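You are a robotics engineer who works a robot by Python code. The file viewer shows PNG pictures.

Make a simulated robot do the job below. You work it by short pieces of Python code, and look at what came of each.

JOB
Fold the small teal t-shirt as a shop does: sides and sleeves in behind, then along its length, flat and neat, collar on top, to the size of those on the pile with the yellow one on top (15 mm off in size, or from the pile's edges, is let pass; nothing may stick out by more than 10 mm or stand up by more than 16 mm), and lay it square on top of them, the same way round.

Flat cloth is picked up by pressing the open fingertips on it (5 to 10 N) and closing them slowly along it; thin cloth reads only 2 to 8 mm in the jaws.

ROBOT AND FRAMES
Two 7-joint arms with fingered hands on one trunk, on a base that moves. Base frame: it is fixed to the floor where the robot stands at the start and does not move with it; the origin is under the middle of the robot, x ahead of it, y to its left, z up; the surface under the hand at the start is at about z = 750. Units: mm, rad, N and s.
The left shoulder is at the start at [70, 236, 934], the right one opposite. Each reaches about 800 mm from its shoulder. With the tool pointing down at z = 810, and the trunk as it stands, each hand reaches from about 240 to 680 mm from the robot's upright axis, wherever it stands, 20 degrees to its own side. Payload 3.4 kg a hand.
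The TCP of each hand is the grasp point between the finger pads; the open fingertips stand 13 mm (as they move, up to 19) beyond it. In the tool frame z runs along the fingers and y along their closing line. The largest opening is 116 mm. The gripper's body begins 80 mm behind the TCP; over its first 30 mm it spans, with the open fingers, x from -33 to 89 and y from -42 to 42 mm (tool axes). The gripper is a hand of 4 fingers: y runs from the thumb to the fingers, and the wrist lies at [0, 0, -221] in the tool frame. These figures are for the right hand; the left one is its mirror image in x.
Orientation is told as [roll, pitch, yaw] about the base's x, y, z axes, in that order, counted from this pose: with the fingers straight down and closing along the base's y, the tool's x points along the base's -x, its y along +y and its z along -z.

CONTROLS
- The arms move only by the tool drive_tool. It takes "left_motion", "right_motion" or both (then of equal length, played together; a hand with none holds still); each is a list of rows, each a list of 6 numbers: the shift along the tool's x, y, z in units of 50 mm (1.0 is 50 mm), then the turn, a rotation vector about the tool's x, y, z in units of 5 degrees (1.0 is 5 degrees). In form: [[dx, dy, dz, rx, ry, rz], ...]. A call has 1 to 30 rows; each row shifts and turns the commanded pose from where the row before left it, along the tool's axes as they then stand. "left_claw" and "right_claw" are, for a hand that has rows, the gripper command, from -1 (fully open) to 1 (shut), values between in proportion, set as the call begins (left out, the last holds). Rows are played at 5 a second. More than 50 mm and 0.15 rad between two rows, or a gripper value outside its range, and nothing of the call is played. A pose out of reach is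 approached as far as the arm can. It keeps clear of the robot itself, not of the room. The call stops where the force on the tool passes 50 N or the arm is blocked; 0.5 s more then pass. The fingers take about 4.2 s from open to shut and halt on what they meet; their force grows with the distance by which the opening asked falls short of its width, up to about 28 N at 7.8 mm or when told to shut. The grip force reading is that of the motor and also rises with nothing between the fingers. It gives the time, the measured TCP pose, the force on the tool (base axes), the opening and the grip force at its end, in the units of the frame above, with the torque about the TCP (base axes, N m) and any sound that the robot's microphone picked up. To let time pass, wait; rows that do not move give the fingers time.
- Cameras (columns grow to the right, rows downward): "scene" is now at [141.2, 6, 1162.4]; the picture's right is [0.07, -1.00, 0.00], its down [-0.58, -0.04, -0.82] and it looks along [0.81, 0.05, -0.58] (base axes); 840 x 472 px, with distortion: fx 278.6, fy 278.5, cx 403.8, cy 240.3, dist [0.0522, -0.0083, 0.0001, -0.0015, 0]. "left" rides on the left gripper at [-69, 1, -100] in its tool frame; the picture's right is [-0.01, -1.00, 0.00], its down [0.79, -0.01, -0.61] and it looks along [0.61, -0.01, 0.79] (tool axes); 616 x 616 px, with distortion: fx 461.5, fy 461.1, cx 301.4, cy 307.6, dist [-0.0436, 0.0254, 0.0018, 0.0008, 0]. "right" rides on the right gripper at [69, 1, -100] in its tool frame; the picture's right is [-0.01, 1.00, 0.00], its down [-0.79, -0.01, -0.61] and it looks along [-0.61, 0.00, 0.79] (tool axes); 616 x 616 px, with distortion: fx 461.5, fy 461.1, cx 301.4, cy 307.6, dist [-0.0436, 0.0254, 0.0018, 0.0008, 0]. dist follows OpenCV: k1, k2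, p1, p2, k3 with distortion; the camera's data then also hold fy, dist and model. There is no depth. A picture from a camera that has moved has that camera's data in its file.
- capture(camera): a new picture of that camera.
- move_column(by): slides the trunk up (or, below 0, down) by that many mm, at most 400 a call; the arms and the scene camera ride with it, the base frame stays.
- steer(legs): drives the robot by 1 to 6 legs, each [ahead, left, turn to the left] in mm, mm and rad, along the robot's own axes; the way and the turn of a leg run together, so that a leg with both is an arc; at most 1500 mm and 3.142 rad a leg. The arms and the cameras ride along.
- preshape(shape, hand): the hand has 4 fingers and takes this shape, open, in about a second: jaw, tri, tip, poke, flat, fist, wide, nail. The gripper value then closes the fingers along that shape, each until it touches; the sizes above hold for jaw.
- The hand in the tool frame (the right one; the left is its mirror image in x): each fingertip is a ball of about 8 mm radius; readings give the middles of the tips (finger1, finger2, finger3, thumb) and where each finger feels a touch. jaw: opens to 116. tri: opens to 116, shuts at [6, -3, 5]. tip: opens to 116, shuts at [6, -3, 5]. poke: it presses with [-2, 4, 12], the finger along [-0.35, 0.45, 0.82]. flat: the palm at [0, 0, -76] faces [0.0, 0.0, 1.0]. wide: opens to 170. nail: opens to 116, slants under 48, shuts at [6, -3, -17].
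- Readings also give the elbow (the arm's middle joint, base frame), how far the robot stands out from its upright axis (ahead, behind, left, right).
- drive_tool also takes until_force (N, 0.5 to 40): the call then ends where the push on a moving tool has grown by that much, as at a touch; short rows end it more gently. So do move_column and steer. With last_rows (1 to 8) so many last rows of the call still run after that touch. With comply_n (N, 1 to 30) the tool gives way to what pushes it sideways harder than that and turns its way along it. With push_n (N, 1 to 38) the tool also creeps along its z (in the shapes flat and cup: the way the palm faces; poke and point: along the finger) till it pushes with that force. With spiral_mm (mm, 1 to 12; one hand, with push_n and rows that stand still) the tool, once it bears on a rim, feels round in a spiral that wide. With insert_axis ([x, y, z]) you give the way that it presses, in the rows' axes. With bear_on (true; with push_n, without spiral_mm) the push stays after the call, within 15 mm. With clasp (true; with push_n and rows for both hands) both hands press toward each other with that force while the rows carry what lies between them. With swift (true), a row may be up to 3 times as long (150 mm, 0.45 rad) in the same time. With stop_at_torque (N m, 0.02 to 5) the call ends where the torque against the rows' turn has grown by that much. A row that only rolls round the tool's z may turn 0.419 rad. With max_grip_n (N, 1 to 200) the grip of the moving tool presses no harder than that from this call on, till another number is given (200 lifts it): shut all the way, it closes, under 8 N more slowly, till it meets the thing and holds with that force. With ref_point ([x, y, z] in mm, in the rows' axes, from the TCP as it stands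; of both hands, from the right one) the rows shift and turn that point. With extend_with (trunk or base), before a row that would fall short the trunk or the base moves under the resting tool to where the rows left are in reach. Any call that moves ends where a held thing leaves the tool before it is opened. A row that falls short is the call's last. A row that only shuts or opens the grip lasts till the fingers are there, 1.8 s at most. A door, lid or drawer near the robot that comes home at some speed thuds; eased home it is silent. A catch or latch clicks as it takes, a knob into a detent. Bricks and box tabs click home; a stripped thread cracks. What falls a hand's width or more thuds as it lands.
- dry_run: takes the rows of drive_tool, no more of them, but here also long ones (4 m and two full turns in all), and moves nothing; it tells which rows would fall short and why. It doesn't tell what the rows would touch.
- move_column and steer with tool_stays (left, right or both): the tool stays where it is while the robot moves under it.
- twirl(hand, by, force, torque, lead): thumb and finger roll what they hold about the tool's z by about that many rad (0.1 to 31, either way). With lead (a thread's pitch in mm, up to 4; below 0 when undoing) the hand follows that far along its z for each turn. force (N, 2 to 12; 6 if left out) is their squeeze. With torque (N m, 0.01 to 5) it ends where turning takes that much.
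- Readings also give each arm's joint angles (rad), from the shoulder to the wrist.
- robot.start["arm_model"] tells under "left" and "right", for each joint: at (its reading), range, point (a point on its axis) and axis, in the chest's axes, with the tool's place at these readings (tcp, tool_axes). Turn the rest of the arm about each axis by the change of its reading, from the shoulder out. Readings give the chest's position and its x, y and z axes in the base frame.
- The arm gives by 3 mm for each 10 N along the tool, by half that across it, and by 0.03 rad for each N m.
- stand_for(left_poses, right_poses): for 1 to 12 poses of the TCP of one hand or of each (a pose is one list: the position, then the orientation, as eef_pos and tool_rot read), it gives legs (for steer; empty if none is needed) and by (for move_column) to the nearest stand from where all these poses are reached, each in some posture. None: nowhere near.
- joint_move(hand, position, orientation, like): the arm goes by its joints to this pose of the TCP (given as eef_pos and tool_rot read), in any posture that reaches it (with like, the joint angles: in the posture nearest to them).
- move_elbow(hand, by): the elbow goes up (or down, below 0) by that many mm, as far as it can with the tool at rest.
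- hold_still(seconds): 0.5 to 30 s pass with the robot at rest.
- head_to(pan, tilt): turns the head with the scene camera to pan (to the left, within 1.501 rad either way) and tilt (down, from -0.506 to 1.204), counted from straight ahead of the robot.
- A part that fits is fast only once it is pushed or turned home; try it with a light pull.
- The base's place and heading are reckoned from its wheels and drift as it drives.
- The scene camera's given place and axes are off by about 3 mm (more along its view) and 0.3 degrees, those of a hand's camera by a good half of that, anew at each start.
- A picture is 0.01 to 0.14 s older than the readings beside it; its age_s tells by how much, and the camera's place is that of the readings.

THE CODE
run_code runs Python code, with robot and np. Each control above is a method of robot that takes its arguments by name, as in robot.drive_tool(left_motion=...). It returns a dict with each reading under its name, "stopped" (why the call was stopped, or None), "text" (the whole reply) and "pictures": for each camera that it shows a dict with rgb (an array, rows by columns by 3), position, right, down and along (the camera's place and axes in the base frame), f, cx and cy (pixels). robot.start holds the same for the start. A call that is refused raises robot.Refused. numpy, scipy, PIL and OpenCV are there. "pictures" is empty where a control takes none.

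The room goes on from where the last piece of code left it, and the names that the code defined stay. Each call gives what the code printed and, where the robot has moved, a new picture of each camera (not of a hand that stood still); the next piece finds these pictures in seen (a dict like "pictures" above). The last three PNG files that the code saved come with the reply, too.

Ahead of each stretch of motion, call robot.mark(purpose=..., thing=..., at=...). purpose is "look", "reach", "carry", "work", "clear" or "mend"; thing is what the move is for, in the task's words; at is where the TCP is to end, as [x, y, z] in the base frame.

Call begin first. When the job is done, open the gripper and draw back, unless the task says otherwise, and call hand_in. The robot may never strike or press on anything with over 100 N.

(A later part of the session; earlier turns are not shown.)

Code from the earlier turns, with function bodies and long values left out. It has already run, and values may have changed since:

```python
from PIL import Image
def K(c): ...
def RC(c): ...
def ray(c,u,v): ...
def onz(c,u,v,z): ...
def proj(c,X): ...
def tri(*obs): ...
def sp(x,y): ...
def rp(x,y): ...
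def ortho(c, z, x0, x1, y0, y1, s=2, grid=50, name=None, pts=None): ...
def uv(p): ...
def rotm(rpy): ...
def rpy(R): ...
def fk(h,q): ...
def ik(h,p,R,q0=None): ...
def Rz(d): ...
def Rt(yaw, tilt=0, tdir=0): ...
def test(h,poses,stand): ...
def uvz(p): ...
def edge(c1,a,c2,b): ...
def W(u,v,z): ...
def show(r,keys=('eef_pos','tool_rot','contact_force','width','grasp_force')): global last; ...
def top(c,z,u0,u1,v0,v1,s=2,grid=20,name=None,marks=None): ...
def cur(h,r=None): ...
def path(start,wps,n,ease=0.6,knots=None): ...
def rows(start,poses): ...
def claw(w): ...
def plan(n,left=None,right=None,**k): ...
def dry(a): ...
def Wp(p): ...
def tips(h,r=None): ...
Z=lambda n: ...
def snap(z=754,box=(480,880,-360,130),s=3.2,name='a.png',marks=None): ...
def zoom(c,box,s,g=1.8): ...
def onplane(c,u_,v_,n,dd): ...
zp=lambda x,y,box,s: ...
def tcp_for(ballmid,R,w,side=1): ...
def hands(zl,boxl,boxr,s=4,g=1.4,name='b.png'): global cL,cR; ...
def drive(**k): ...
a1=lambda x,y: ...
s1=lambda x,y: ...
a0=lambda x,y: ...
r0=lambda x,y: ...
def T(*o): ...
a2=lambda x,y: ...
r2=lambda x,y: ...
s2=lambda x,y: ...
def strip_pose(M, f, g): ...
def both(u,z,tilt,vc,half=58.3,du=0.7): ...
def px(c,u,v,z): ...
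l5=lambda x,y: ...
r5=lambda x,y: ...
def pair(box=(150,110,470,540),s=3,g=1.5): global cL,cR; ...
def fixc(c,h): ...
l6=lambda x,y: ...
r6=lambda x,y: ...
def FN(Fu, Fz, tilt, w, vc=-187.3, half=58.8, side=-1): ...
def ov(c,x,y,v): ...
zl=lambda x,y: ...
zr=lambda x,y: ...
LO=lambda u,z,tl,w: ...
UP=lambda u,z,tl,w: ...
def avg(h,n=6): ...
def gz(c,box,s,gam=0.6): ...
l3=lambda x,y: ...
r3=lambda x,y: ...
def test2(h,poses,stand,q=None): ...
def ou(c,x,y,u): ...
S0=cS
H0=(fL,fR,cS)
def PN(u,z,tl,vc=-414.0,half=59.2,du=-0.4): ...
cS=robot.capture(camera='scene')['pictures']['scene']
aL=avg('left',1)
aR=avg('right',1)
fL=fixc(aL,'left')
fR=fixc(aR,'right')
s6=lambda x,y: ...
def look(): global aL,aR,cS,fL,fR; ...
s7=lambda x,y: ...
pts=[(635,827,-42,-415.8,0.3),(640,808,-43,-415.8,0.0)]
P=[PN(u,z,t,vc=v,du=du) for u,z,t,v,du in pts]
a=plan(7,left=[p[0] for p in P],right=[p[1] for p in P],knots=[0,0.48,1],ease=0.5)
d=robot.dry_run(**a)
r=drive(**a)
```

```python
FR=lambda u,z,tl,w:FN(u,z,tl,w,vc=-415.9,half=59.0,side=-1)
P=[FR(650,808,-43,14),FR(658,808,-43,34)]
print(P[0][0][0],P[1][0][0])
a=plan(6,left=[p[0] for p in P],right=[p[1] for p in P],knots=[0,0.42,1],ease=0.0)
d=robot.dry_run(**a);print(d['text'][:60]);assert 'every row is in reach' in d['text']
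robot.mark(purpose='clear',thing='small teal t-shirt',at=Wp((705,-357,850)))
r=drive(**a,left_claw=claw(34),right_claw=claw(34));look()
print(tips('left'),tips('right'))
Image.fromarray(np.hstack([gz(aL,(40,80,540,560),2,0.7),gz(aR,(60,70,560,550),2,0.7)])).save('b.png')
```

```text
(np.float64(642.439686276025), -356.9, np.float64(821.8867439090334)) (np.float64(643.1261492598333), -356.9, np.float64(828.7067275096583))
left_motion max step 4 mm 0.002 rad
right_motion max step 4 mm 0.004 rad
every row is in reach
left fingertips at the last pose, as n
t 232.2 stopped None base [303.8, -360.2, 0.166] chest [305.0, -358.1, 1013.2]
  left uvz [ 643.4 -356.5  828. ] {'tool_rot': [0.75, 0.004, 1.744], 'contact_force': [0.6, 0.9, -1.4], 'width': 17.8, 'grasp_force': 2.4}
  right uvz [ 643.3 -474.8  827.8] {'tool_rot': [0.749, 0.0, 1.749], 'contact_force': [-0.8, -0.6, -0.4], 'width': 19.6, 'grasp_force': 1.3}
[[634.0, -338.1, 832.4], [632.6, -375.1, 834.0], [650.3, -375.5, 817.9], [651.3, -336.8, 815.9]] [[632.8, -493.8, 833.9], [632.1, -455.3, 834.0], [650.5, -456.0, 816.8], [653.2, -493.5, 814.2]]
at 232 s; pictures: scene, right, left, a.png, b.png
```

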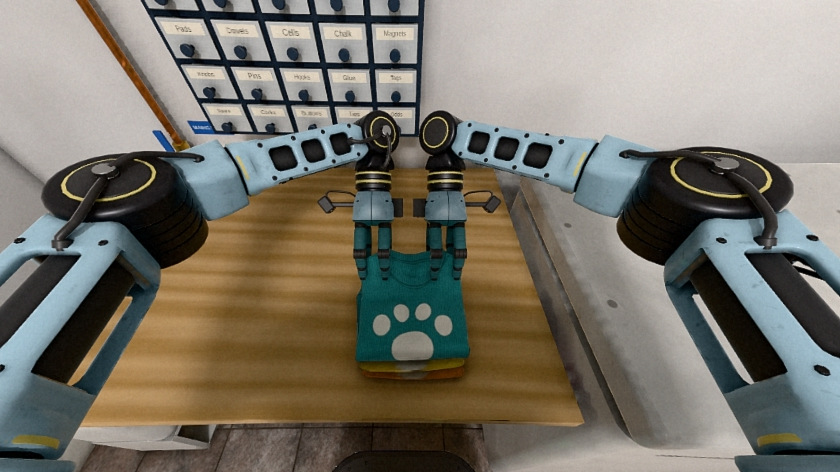

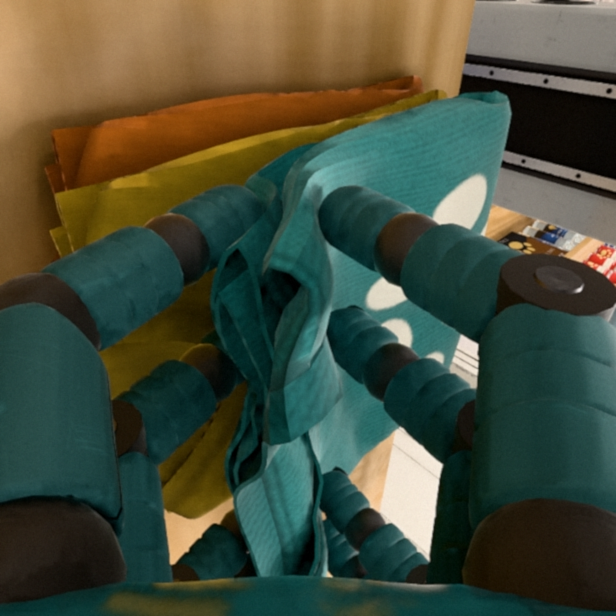

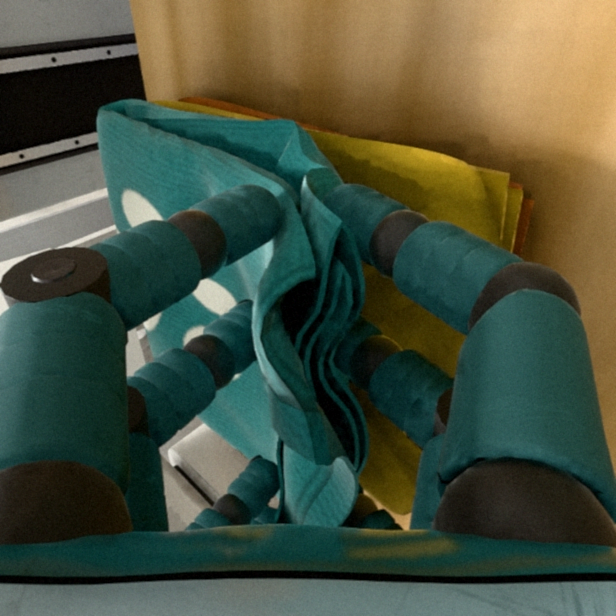

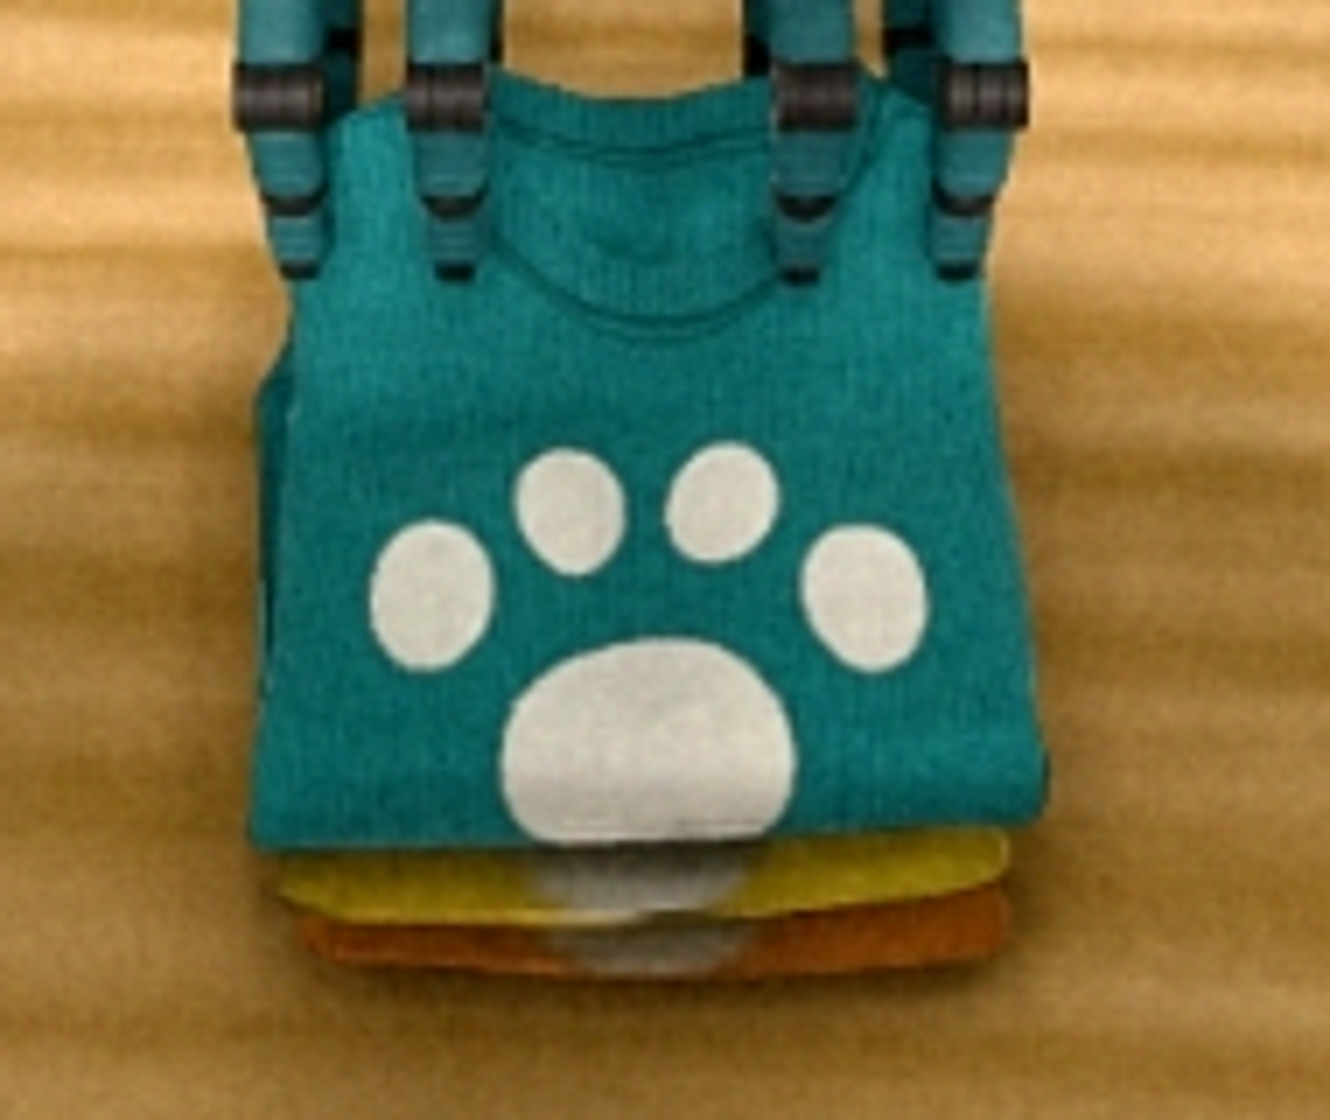

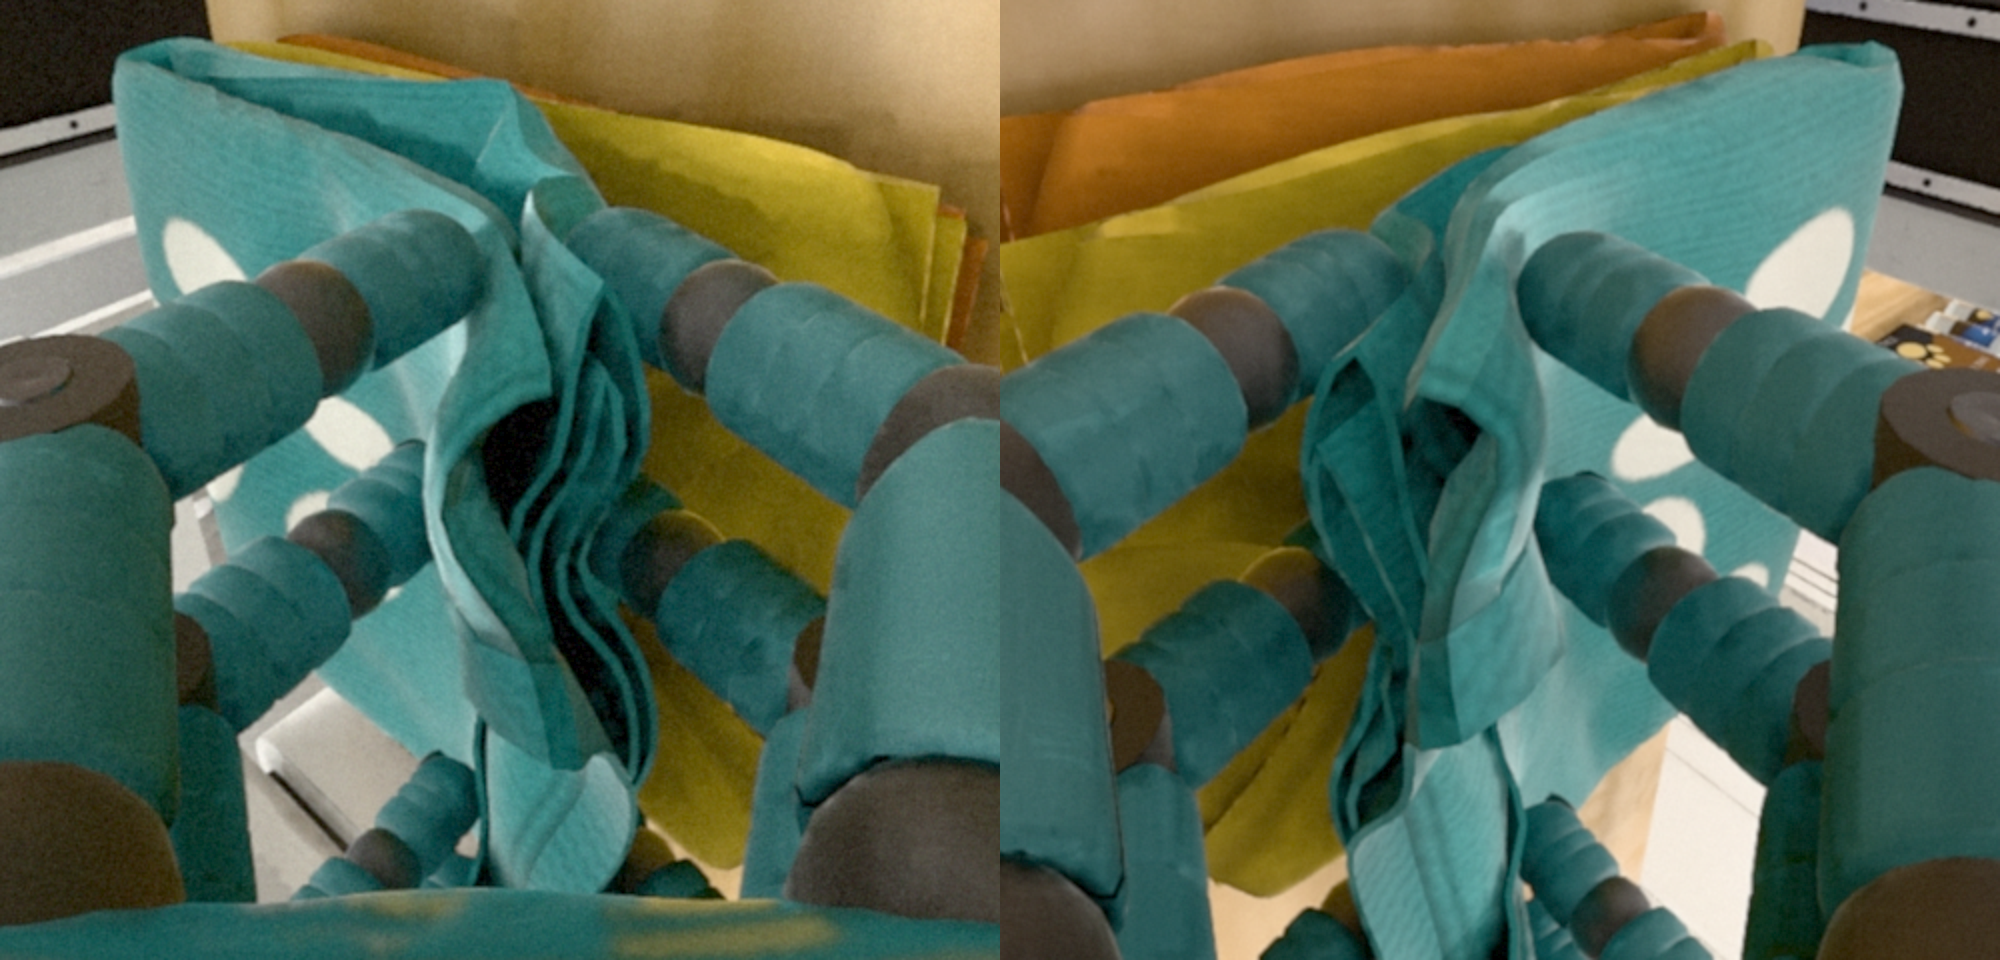

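```python
r=robot.capture(camera='left');print(r['text'][:900])
```

```text
taken
at 232 s; pictures: none, as the robot has not moved
```

```python
P=[FR(665,808,-43,50)]
print(P[0][0][0])
a=plan(4,left=[p[0] for p in P],right=[p[1] for p in P],ease=0.0)
for h in a: a[h]=list(a[h])+Z(3)
d=robot.dry_run(**a);assert 'every row is in reach' in d['text']
r=drive(**a,left_claw=claw(50),right_claw=claw(50));look()
print(tips('left'),tips('right'))
Image.fromarray(np.hstack([gz(aL,(40,80,540,560),2,0.7),gz(aR,(60,70,560,550),2,0.7)])).save('b.png')
```

```text
(np.float64(644.2753196468799), -356.9, np.float64(834.1627143901583))
left_motion max step 2 mm 0.001 rad
right_motion max step 2 mm 0.001 rad
t 233.8 stopped None base [303.8, -360.2, 0.166] chest [305.0, -358.1, 1013.2]
  left uvz [ 643.9 -357.1  833.8] {'tool_rot': [0.752, -0.005, 1.744], 'contact_force': [-0.6, 1.1, -1.3], 'width': 49.6, 'grasp_force': 0.1}
  right uvz [ 644.6 -474.6  834.1] {'tool_rot': [0.749, 0.0, 1.74], 'contact_force': [-1.1, -0.6, -0.3], 'width': 49.6, 'grasp_force': 0.0}
[[615.4, -338.4, 853.7], [616.0, -376.2, 851.5], [663.8, -376.1, 808.5], [664.5, -338.4, 808.2]] [[616.8, -493.7, 852.3], [617.0, -455.4, 853.4], [666.0, -455.4, 807.6], [665.6, -493.8, 808.3]]
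at 234 s; pictures: scene, right, left, a.png, b.png
```

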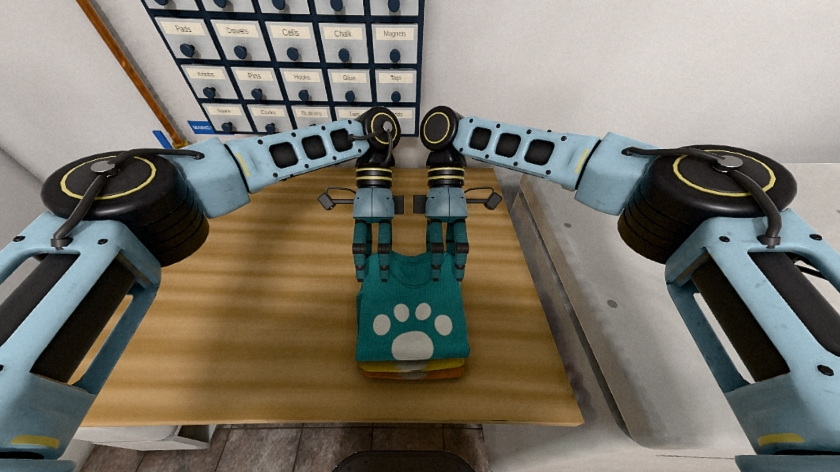

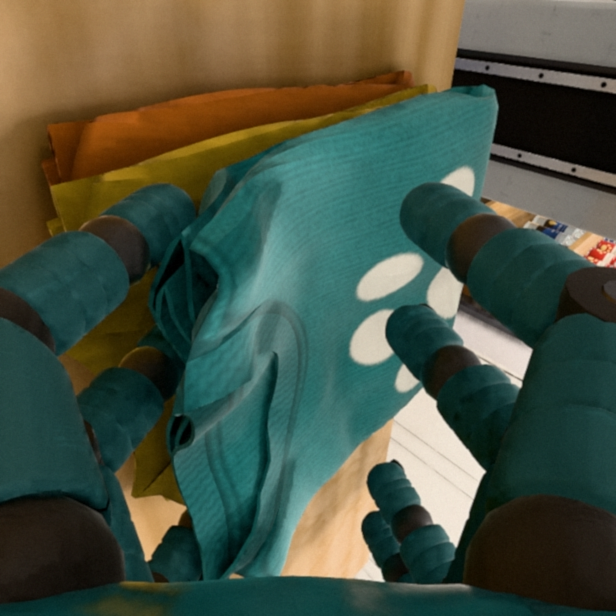

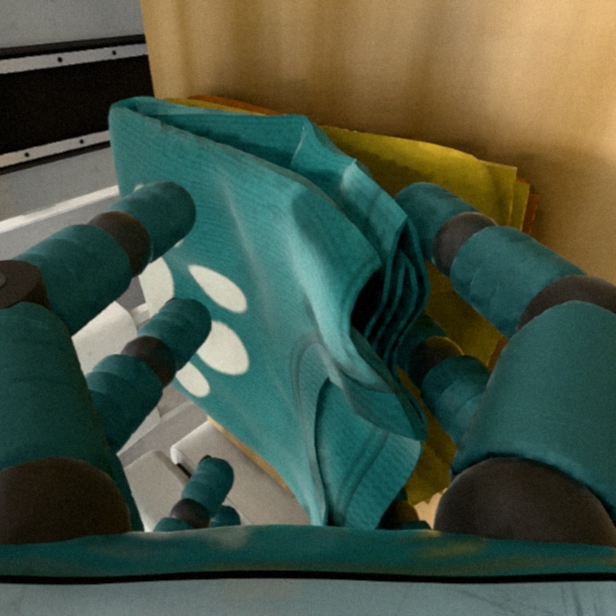

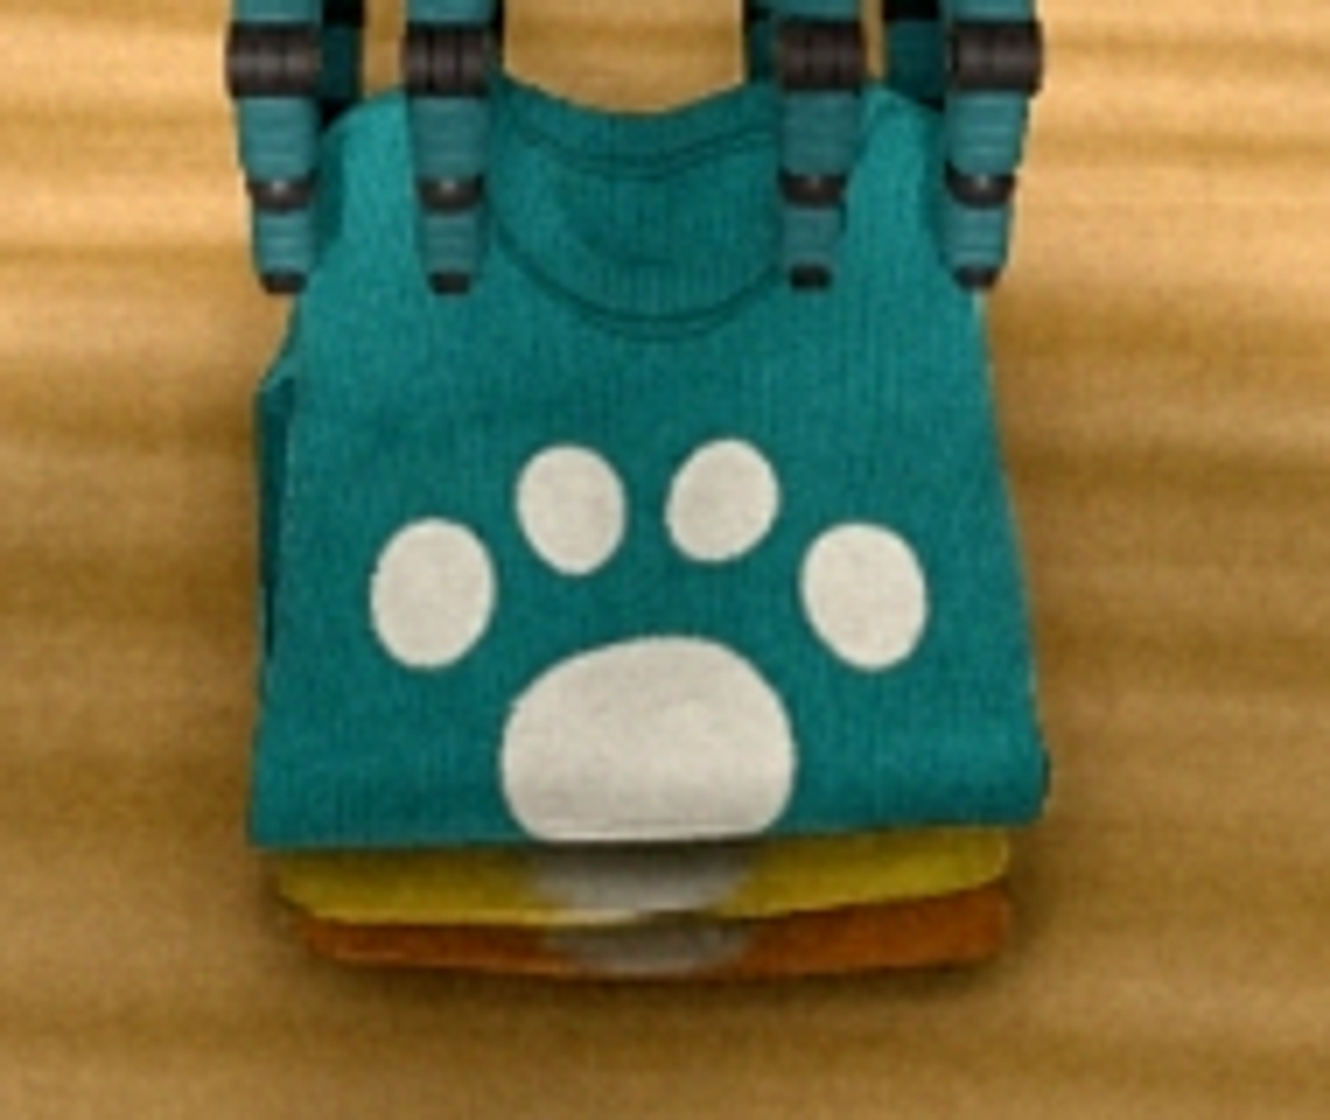

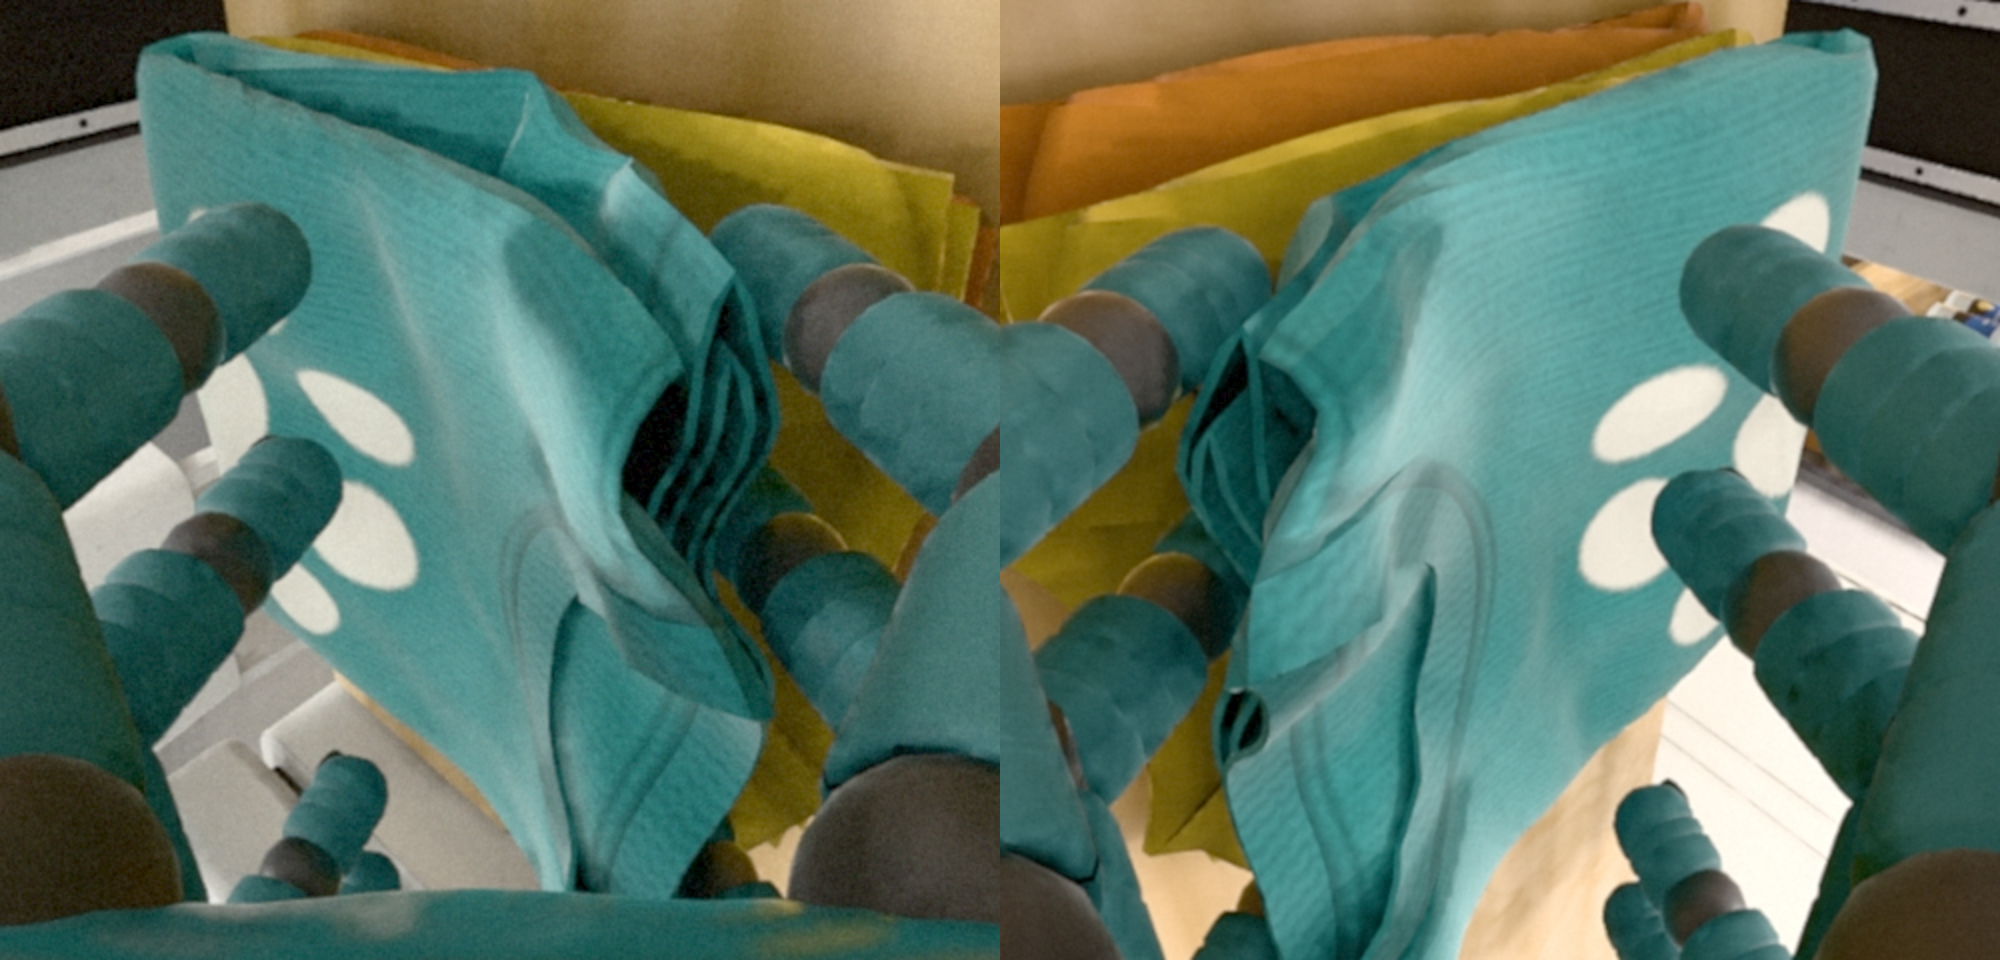

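```python
P=[FR(680,805.5,-42,50),FR(700,805,-39.5,50),FR(718,809,-36,50),FR(724,826,-32,50)]
a=plan(15,left=[p[0] for p in P],right=[p[1] for p in P],knots=[0,0.26,0.56,0.8,1],ease=0.2)
d=robot.dry_run(**a);print(d['text'][:60]);assert 'every row is in reach' in d['text']
r=drive(**a);look()
print(tips('left'),tips('right'))
Image.fromarray(np.hstack([gz(aL,(0,60,500,540),2,0.7),gz(aR,(116,50,616,530),2,0.7)])).save('b.png')
```

```text
left_motion max step 6 mm 0.022 rad
right_motion max step 6 mm 0.022 rad
every row is in reach
left fingertips at the last pose, as n
t 237.3 stopped None base [303.8, -360.2, 0.166] chest [305.0, -358.1, 1013.5]
  left uvz [ 699.  -356.7  847.5] {'tool_rot': [0.562, -0.002, 1.744], 'contact_force': [0.2, 0.5, -1.9], 'width': 49.6, 'grasp_force': 0.0}
  right uvz [ 698.5 -475.4  847.7] {'tool_rot': [0.56, 0.0, 1.747], 'contact_force': [-1.0, -0.1, -0.3], 'width': 49.6, 'grasp_force': 0.1}
[[667.3, -337.9, 861.6], [668.3, -375.7, 859.7], [723.3, -375.8, 826.5], [724.1, -338.1, 826.2]] [[667.9, -494.7, 860.4], [667.6, -456.4, 861.5], [724.4, -456.0, 825.6], [724.1, -494.4, 826.3]]
at 237 s; pictures: scene, right, left, a.png, b.png
```

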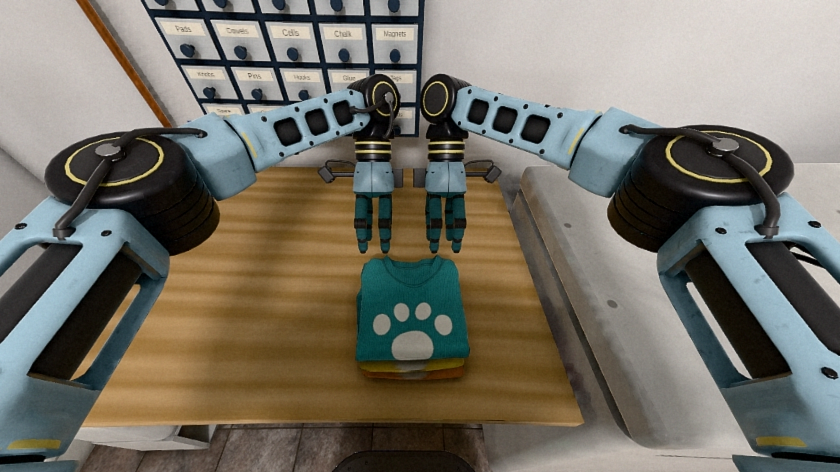

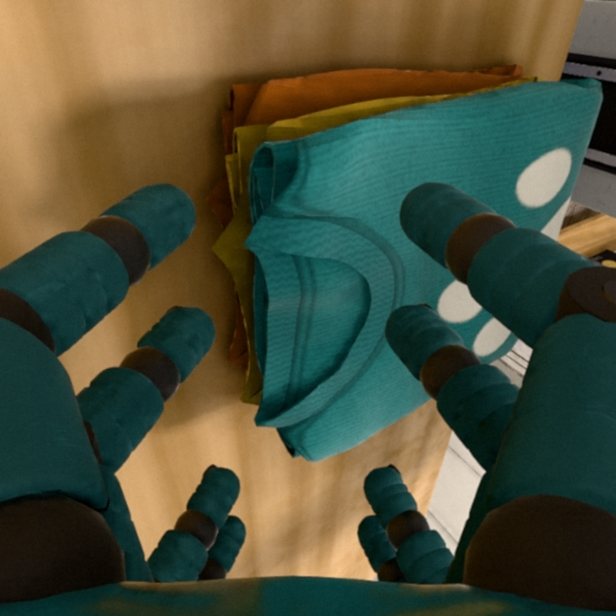

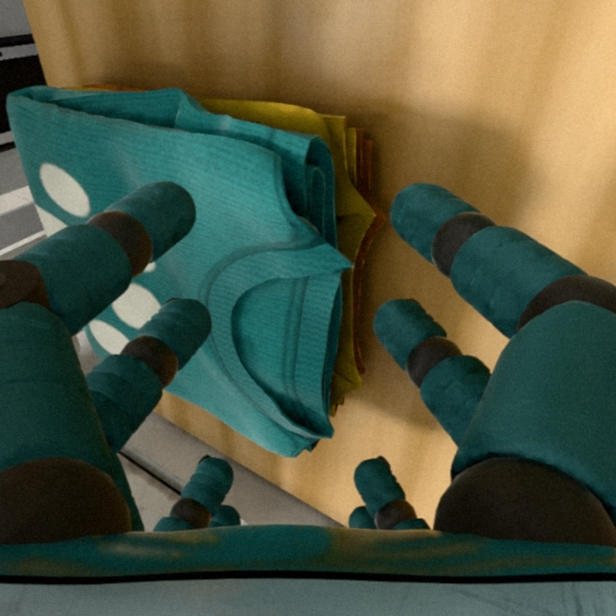

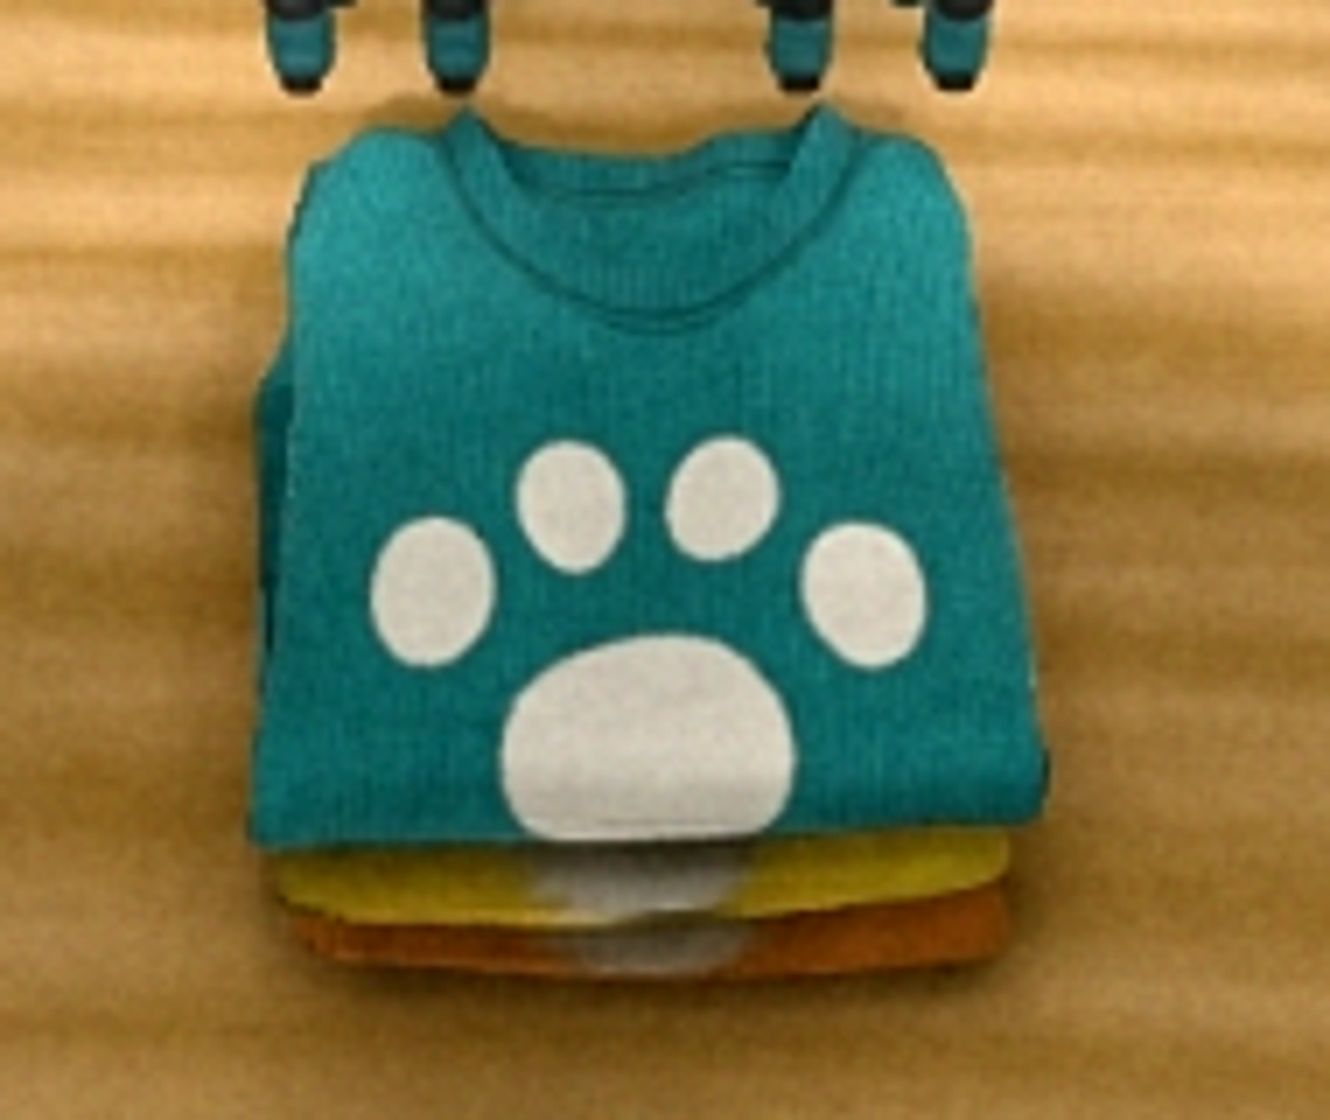

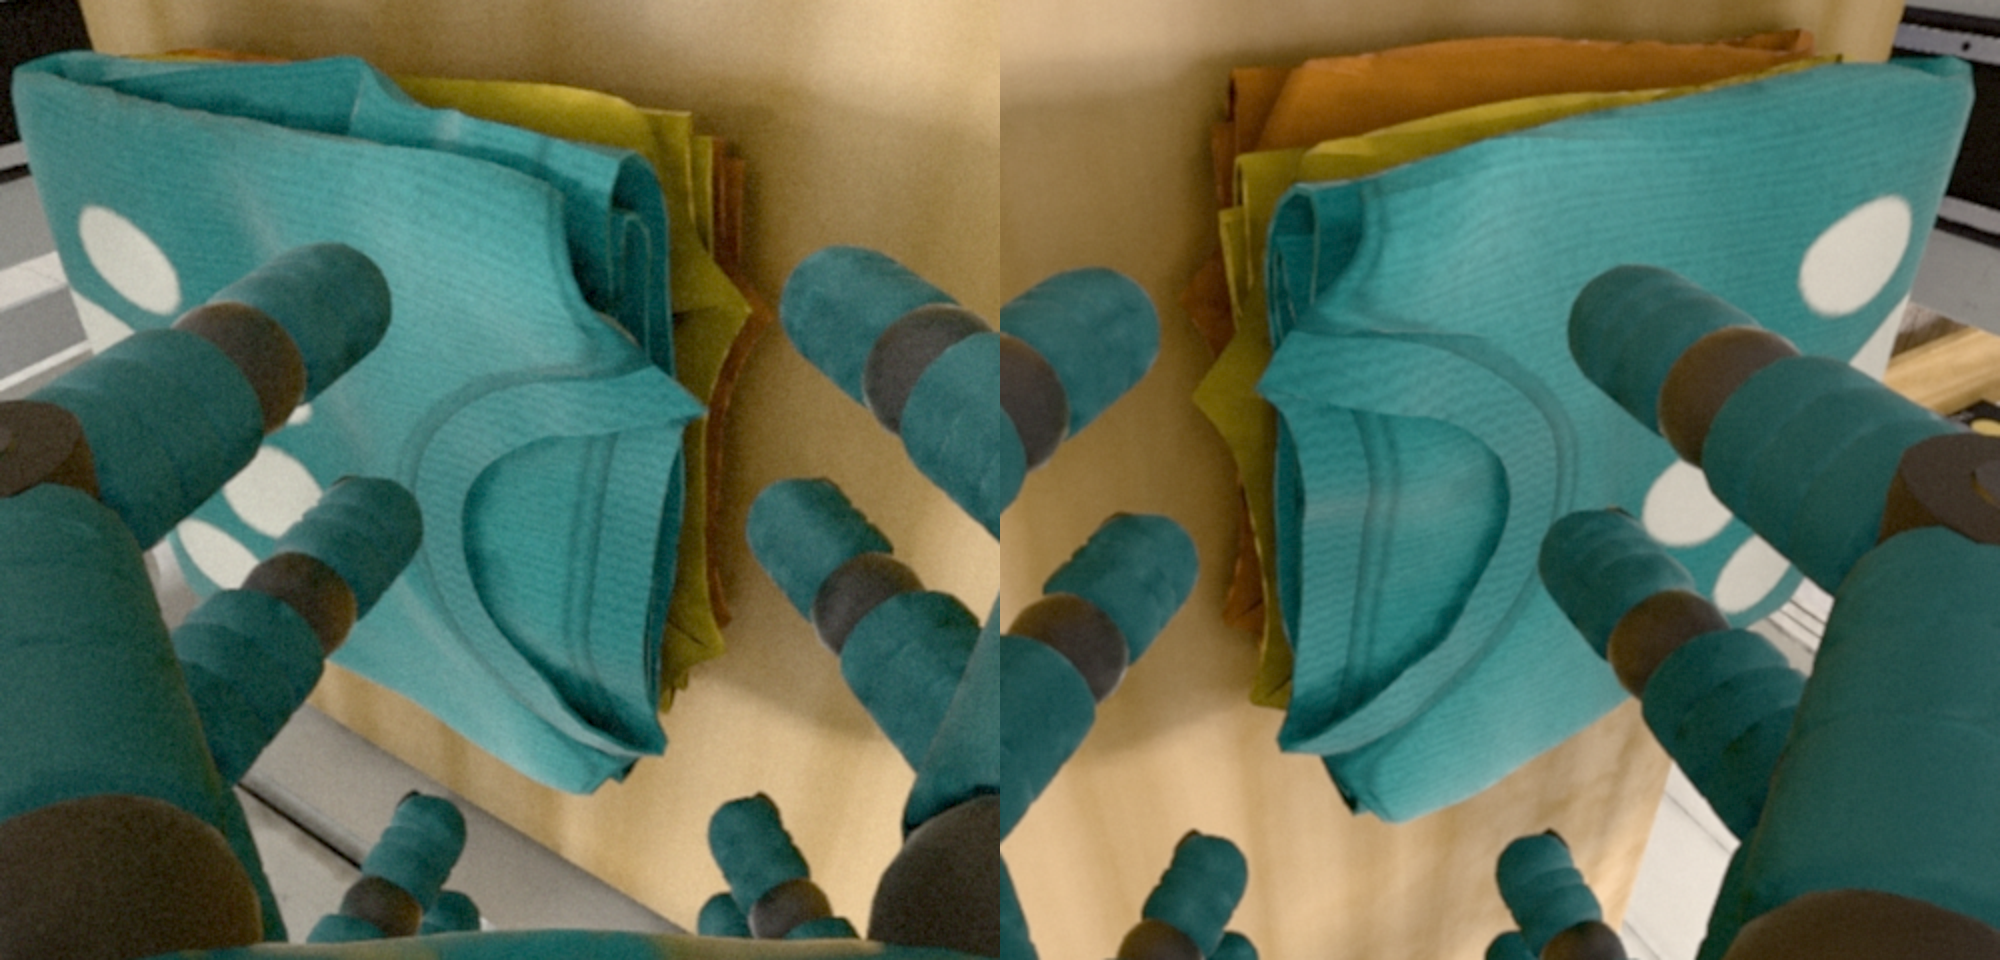

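```python
gl=lambda x,y:(fL,x/2,60+y/2);gr=lambda x,y:(fR,116+(x-1000)/2,50+y/2);gs=lambda x,y:(cS,*s7(x,y))
F={'collar L':[gl(707,412),gr(1280,748)],'collar R':[gl(665,750),gr(1258,388)],
'collar L+S':[gl(707,412),gr(1280,748),gs(468,105)],'collar R+S':[gl(665,750),gr(1258,388),gs(822,105)],
'sh L':[gl(560,185),gr(1385,820)],'sh R':[gl(597,790),gr(1365,182)],'hem L':[gl(625,152),gr(1355,812)],'hem R':[gl(625,780),gr(1300,185)],
'kink':[gl(360,58),gs(255,395)],'toe1':[gl(130,260),gs(432,590)],'toe4':[gr(1855,255),gs(865,595)],'toe2':[gl(275,492),gs(570,505)],'toe3':[gr(1690,500),gs(722,497)],
'neck':[gl(464,530),gr(1508,500)],'NL':[gl(18,70),gs(253,838)],'NR':[gr(1968,65),gs(1046,810)],
'y collar L':[gl(752,312),gr(1252,700)],'y collar R':[gl(722,655),gr(1195,397)],'o collar L':[gl(770,315),gr(1225,622)],'o collar R':[gl(730,622),gr(1182,295)]}
for k,o in F.items(): print(k,T(*o))
A=top(cS,812,470,730,-530,-310,4,grid=20);B=top(H0[2],776,470,730,-530,-310,4,grid=20);C=top(S0,779,470,730,-530,-310,4,grid=20)
Image.fromarray(np.hstack([A,C])).point(lambda x:min(255,int(x*1.4))).save('a.png')
```

```text
collar L (array([ 698.2, -372.5,  806.1]), [0.4, 0.4])
collar R (array([ 696.3, -466.3,  806.5]), [0.8, 0.8])
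collar L+S (array([ 697. , -373.8,  804.5]), [0.8, 2.3, 2.4])
collar R+S (array([ 695.3, -468.8,  805.4]), [1.4, 2.9, 3.1])
sh L (array([ 673.6, -335.3,  814. ]), [0.1, 0.1])
sh R (array([ 676.3, -497.4,  806.3]), [2.3, 2.3])
hem L (array([ 678.6, -331.6,  804.9]), [1.0, 1.0])
hem R (array([ 682.6, -496.3,  799.5]), [0.8, 0.8])
kink (array([ 613., -326.,  793.]), [0.9, 0.9])
toe1 (array([ 552. , -373.7,  815.4]), [0.4, 0.4])
toe4 (array([ 548.9, -465.3,  820. ]), [1.9, 1.9])
toe2 (array([ 581.8, -415.1,  813.5]), [14.4, 14.4])
toe3 (array([ 582.3, -424.3,  818.4]), [16.4, 16.4])
neck (array([ 640.8, -422.6,  808.8]), [1.9, 1.9])
NL (array([ 505. , -338.8,  802.2]), [0.7, 0.7])
NR (array([ 507.6, -499.4,  809.5]), [1.6, 1.6])
y collar L (array([ 694.7, -364. ,  782.2]), [0.8, 0.8])
y collar R (array([ 698.7, -453.9,  782.7]), [0.6, 0.6])
o collar L (array([ 691.5, -373.6,  762.2]), [0.5, 0.5])
o collar R (array([ 691.3, -465. ,  760.5]), [1.2, 1.2])
at 237 s; pictures: a.png
```

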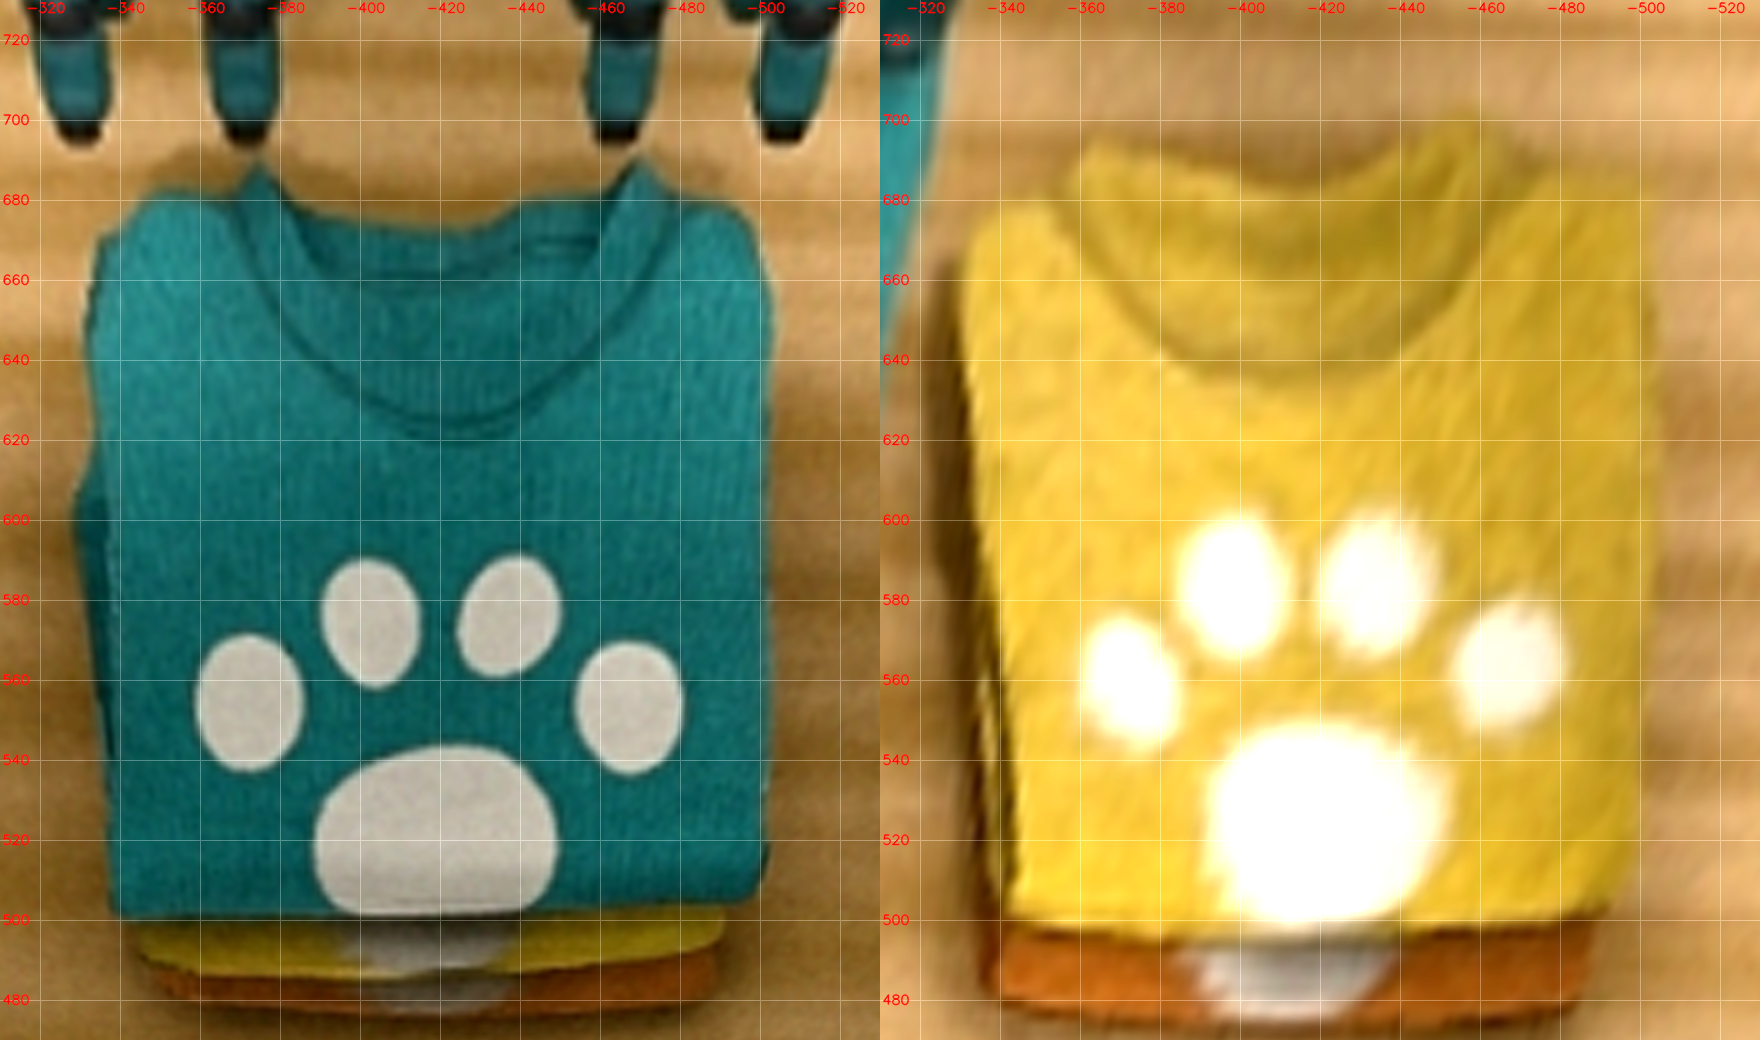

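```python
import cv2
from scipy.ndimage import gaussian_filter as gf, uniform_filter as uf
aL=avg('left',8);aR=avg('right',8);aS=avg('scene',8);fL=fixc(aL,'left');fR=fixc(aR,'right')
us=np.arange(720,480,-0.5);vs=np.arange(-315,-520,-0.5);VV,UU=np.meshgrid(vs,us)
def warp(c,z,du=0,dv=0):
    P=np.outer((UU+du).ravel(),np.array(W(1,0,0))-np.array(W(0,0,0)))+np.outer((VV+dv).ravel(),np.array(W(0,1,0))-np.array(W(0,0,0)))+np.array(W(0,0,z))
    q=proj(c,P).astype(np.float32).reshape(*UU.shape,2)
    return cv2.remap(c['rgb'],q[...,0],q[...,1],cv2.INTER_CUBIC)
ims=[]
for z in(806,814,822):
    A=warp(fL,z).astype(float)[...,1];B=warp(fR,z).astype(float)[...,1]
    hp=lambda X:np.clip(128+900*(np.log(gf(X,0.8)+5)-np.log(gf(X,8)+5)),0,255)
    ims.append(np.dstack([hp(A),hp(B),hp(B)]).astype(np.uint8))
Image.fromarray(np.hstack(ims)).resize((1845,720)).save('a.png')
Image.fromarray(np.hstack([gz(aL,(0,70,400,470),2,0.8),gz(aR,(210,60,610,460),2,0.8)])).save('b.png')
print(uvz(np.array(fL['position'])),uvz(np.array(fR['position'])))
```

```text
[ 752.2 -288.1  933.8] [ 752.3 -543.1  933.3]
at 237 s; pictures: a.png, b.png
```

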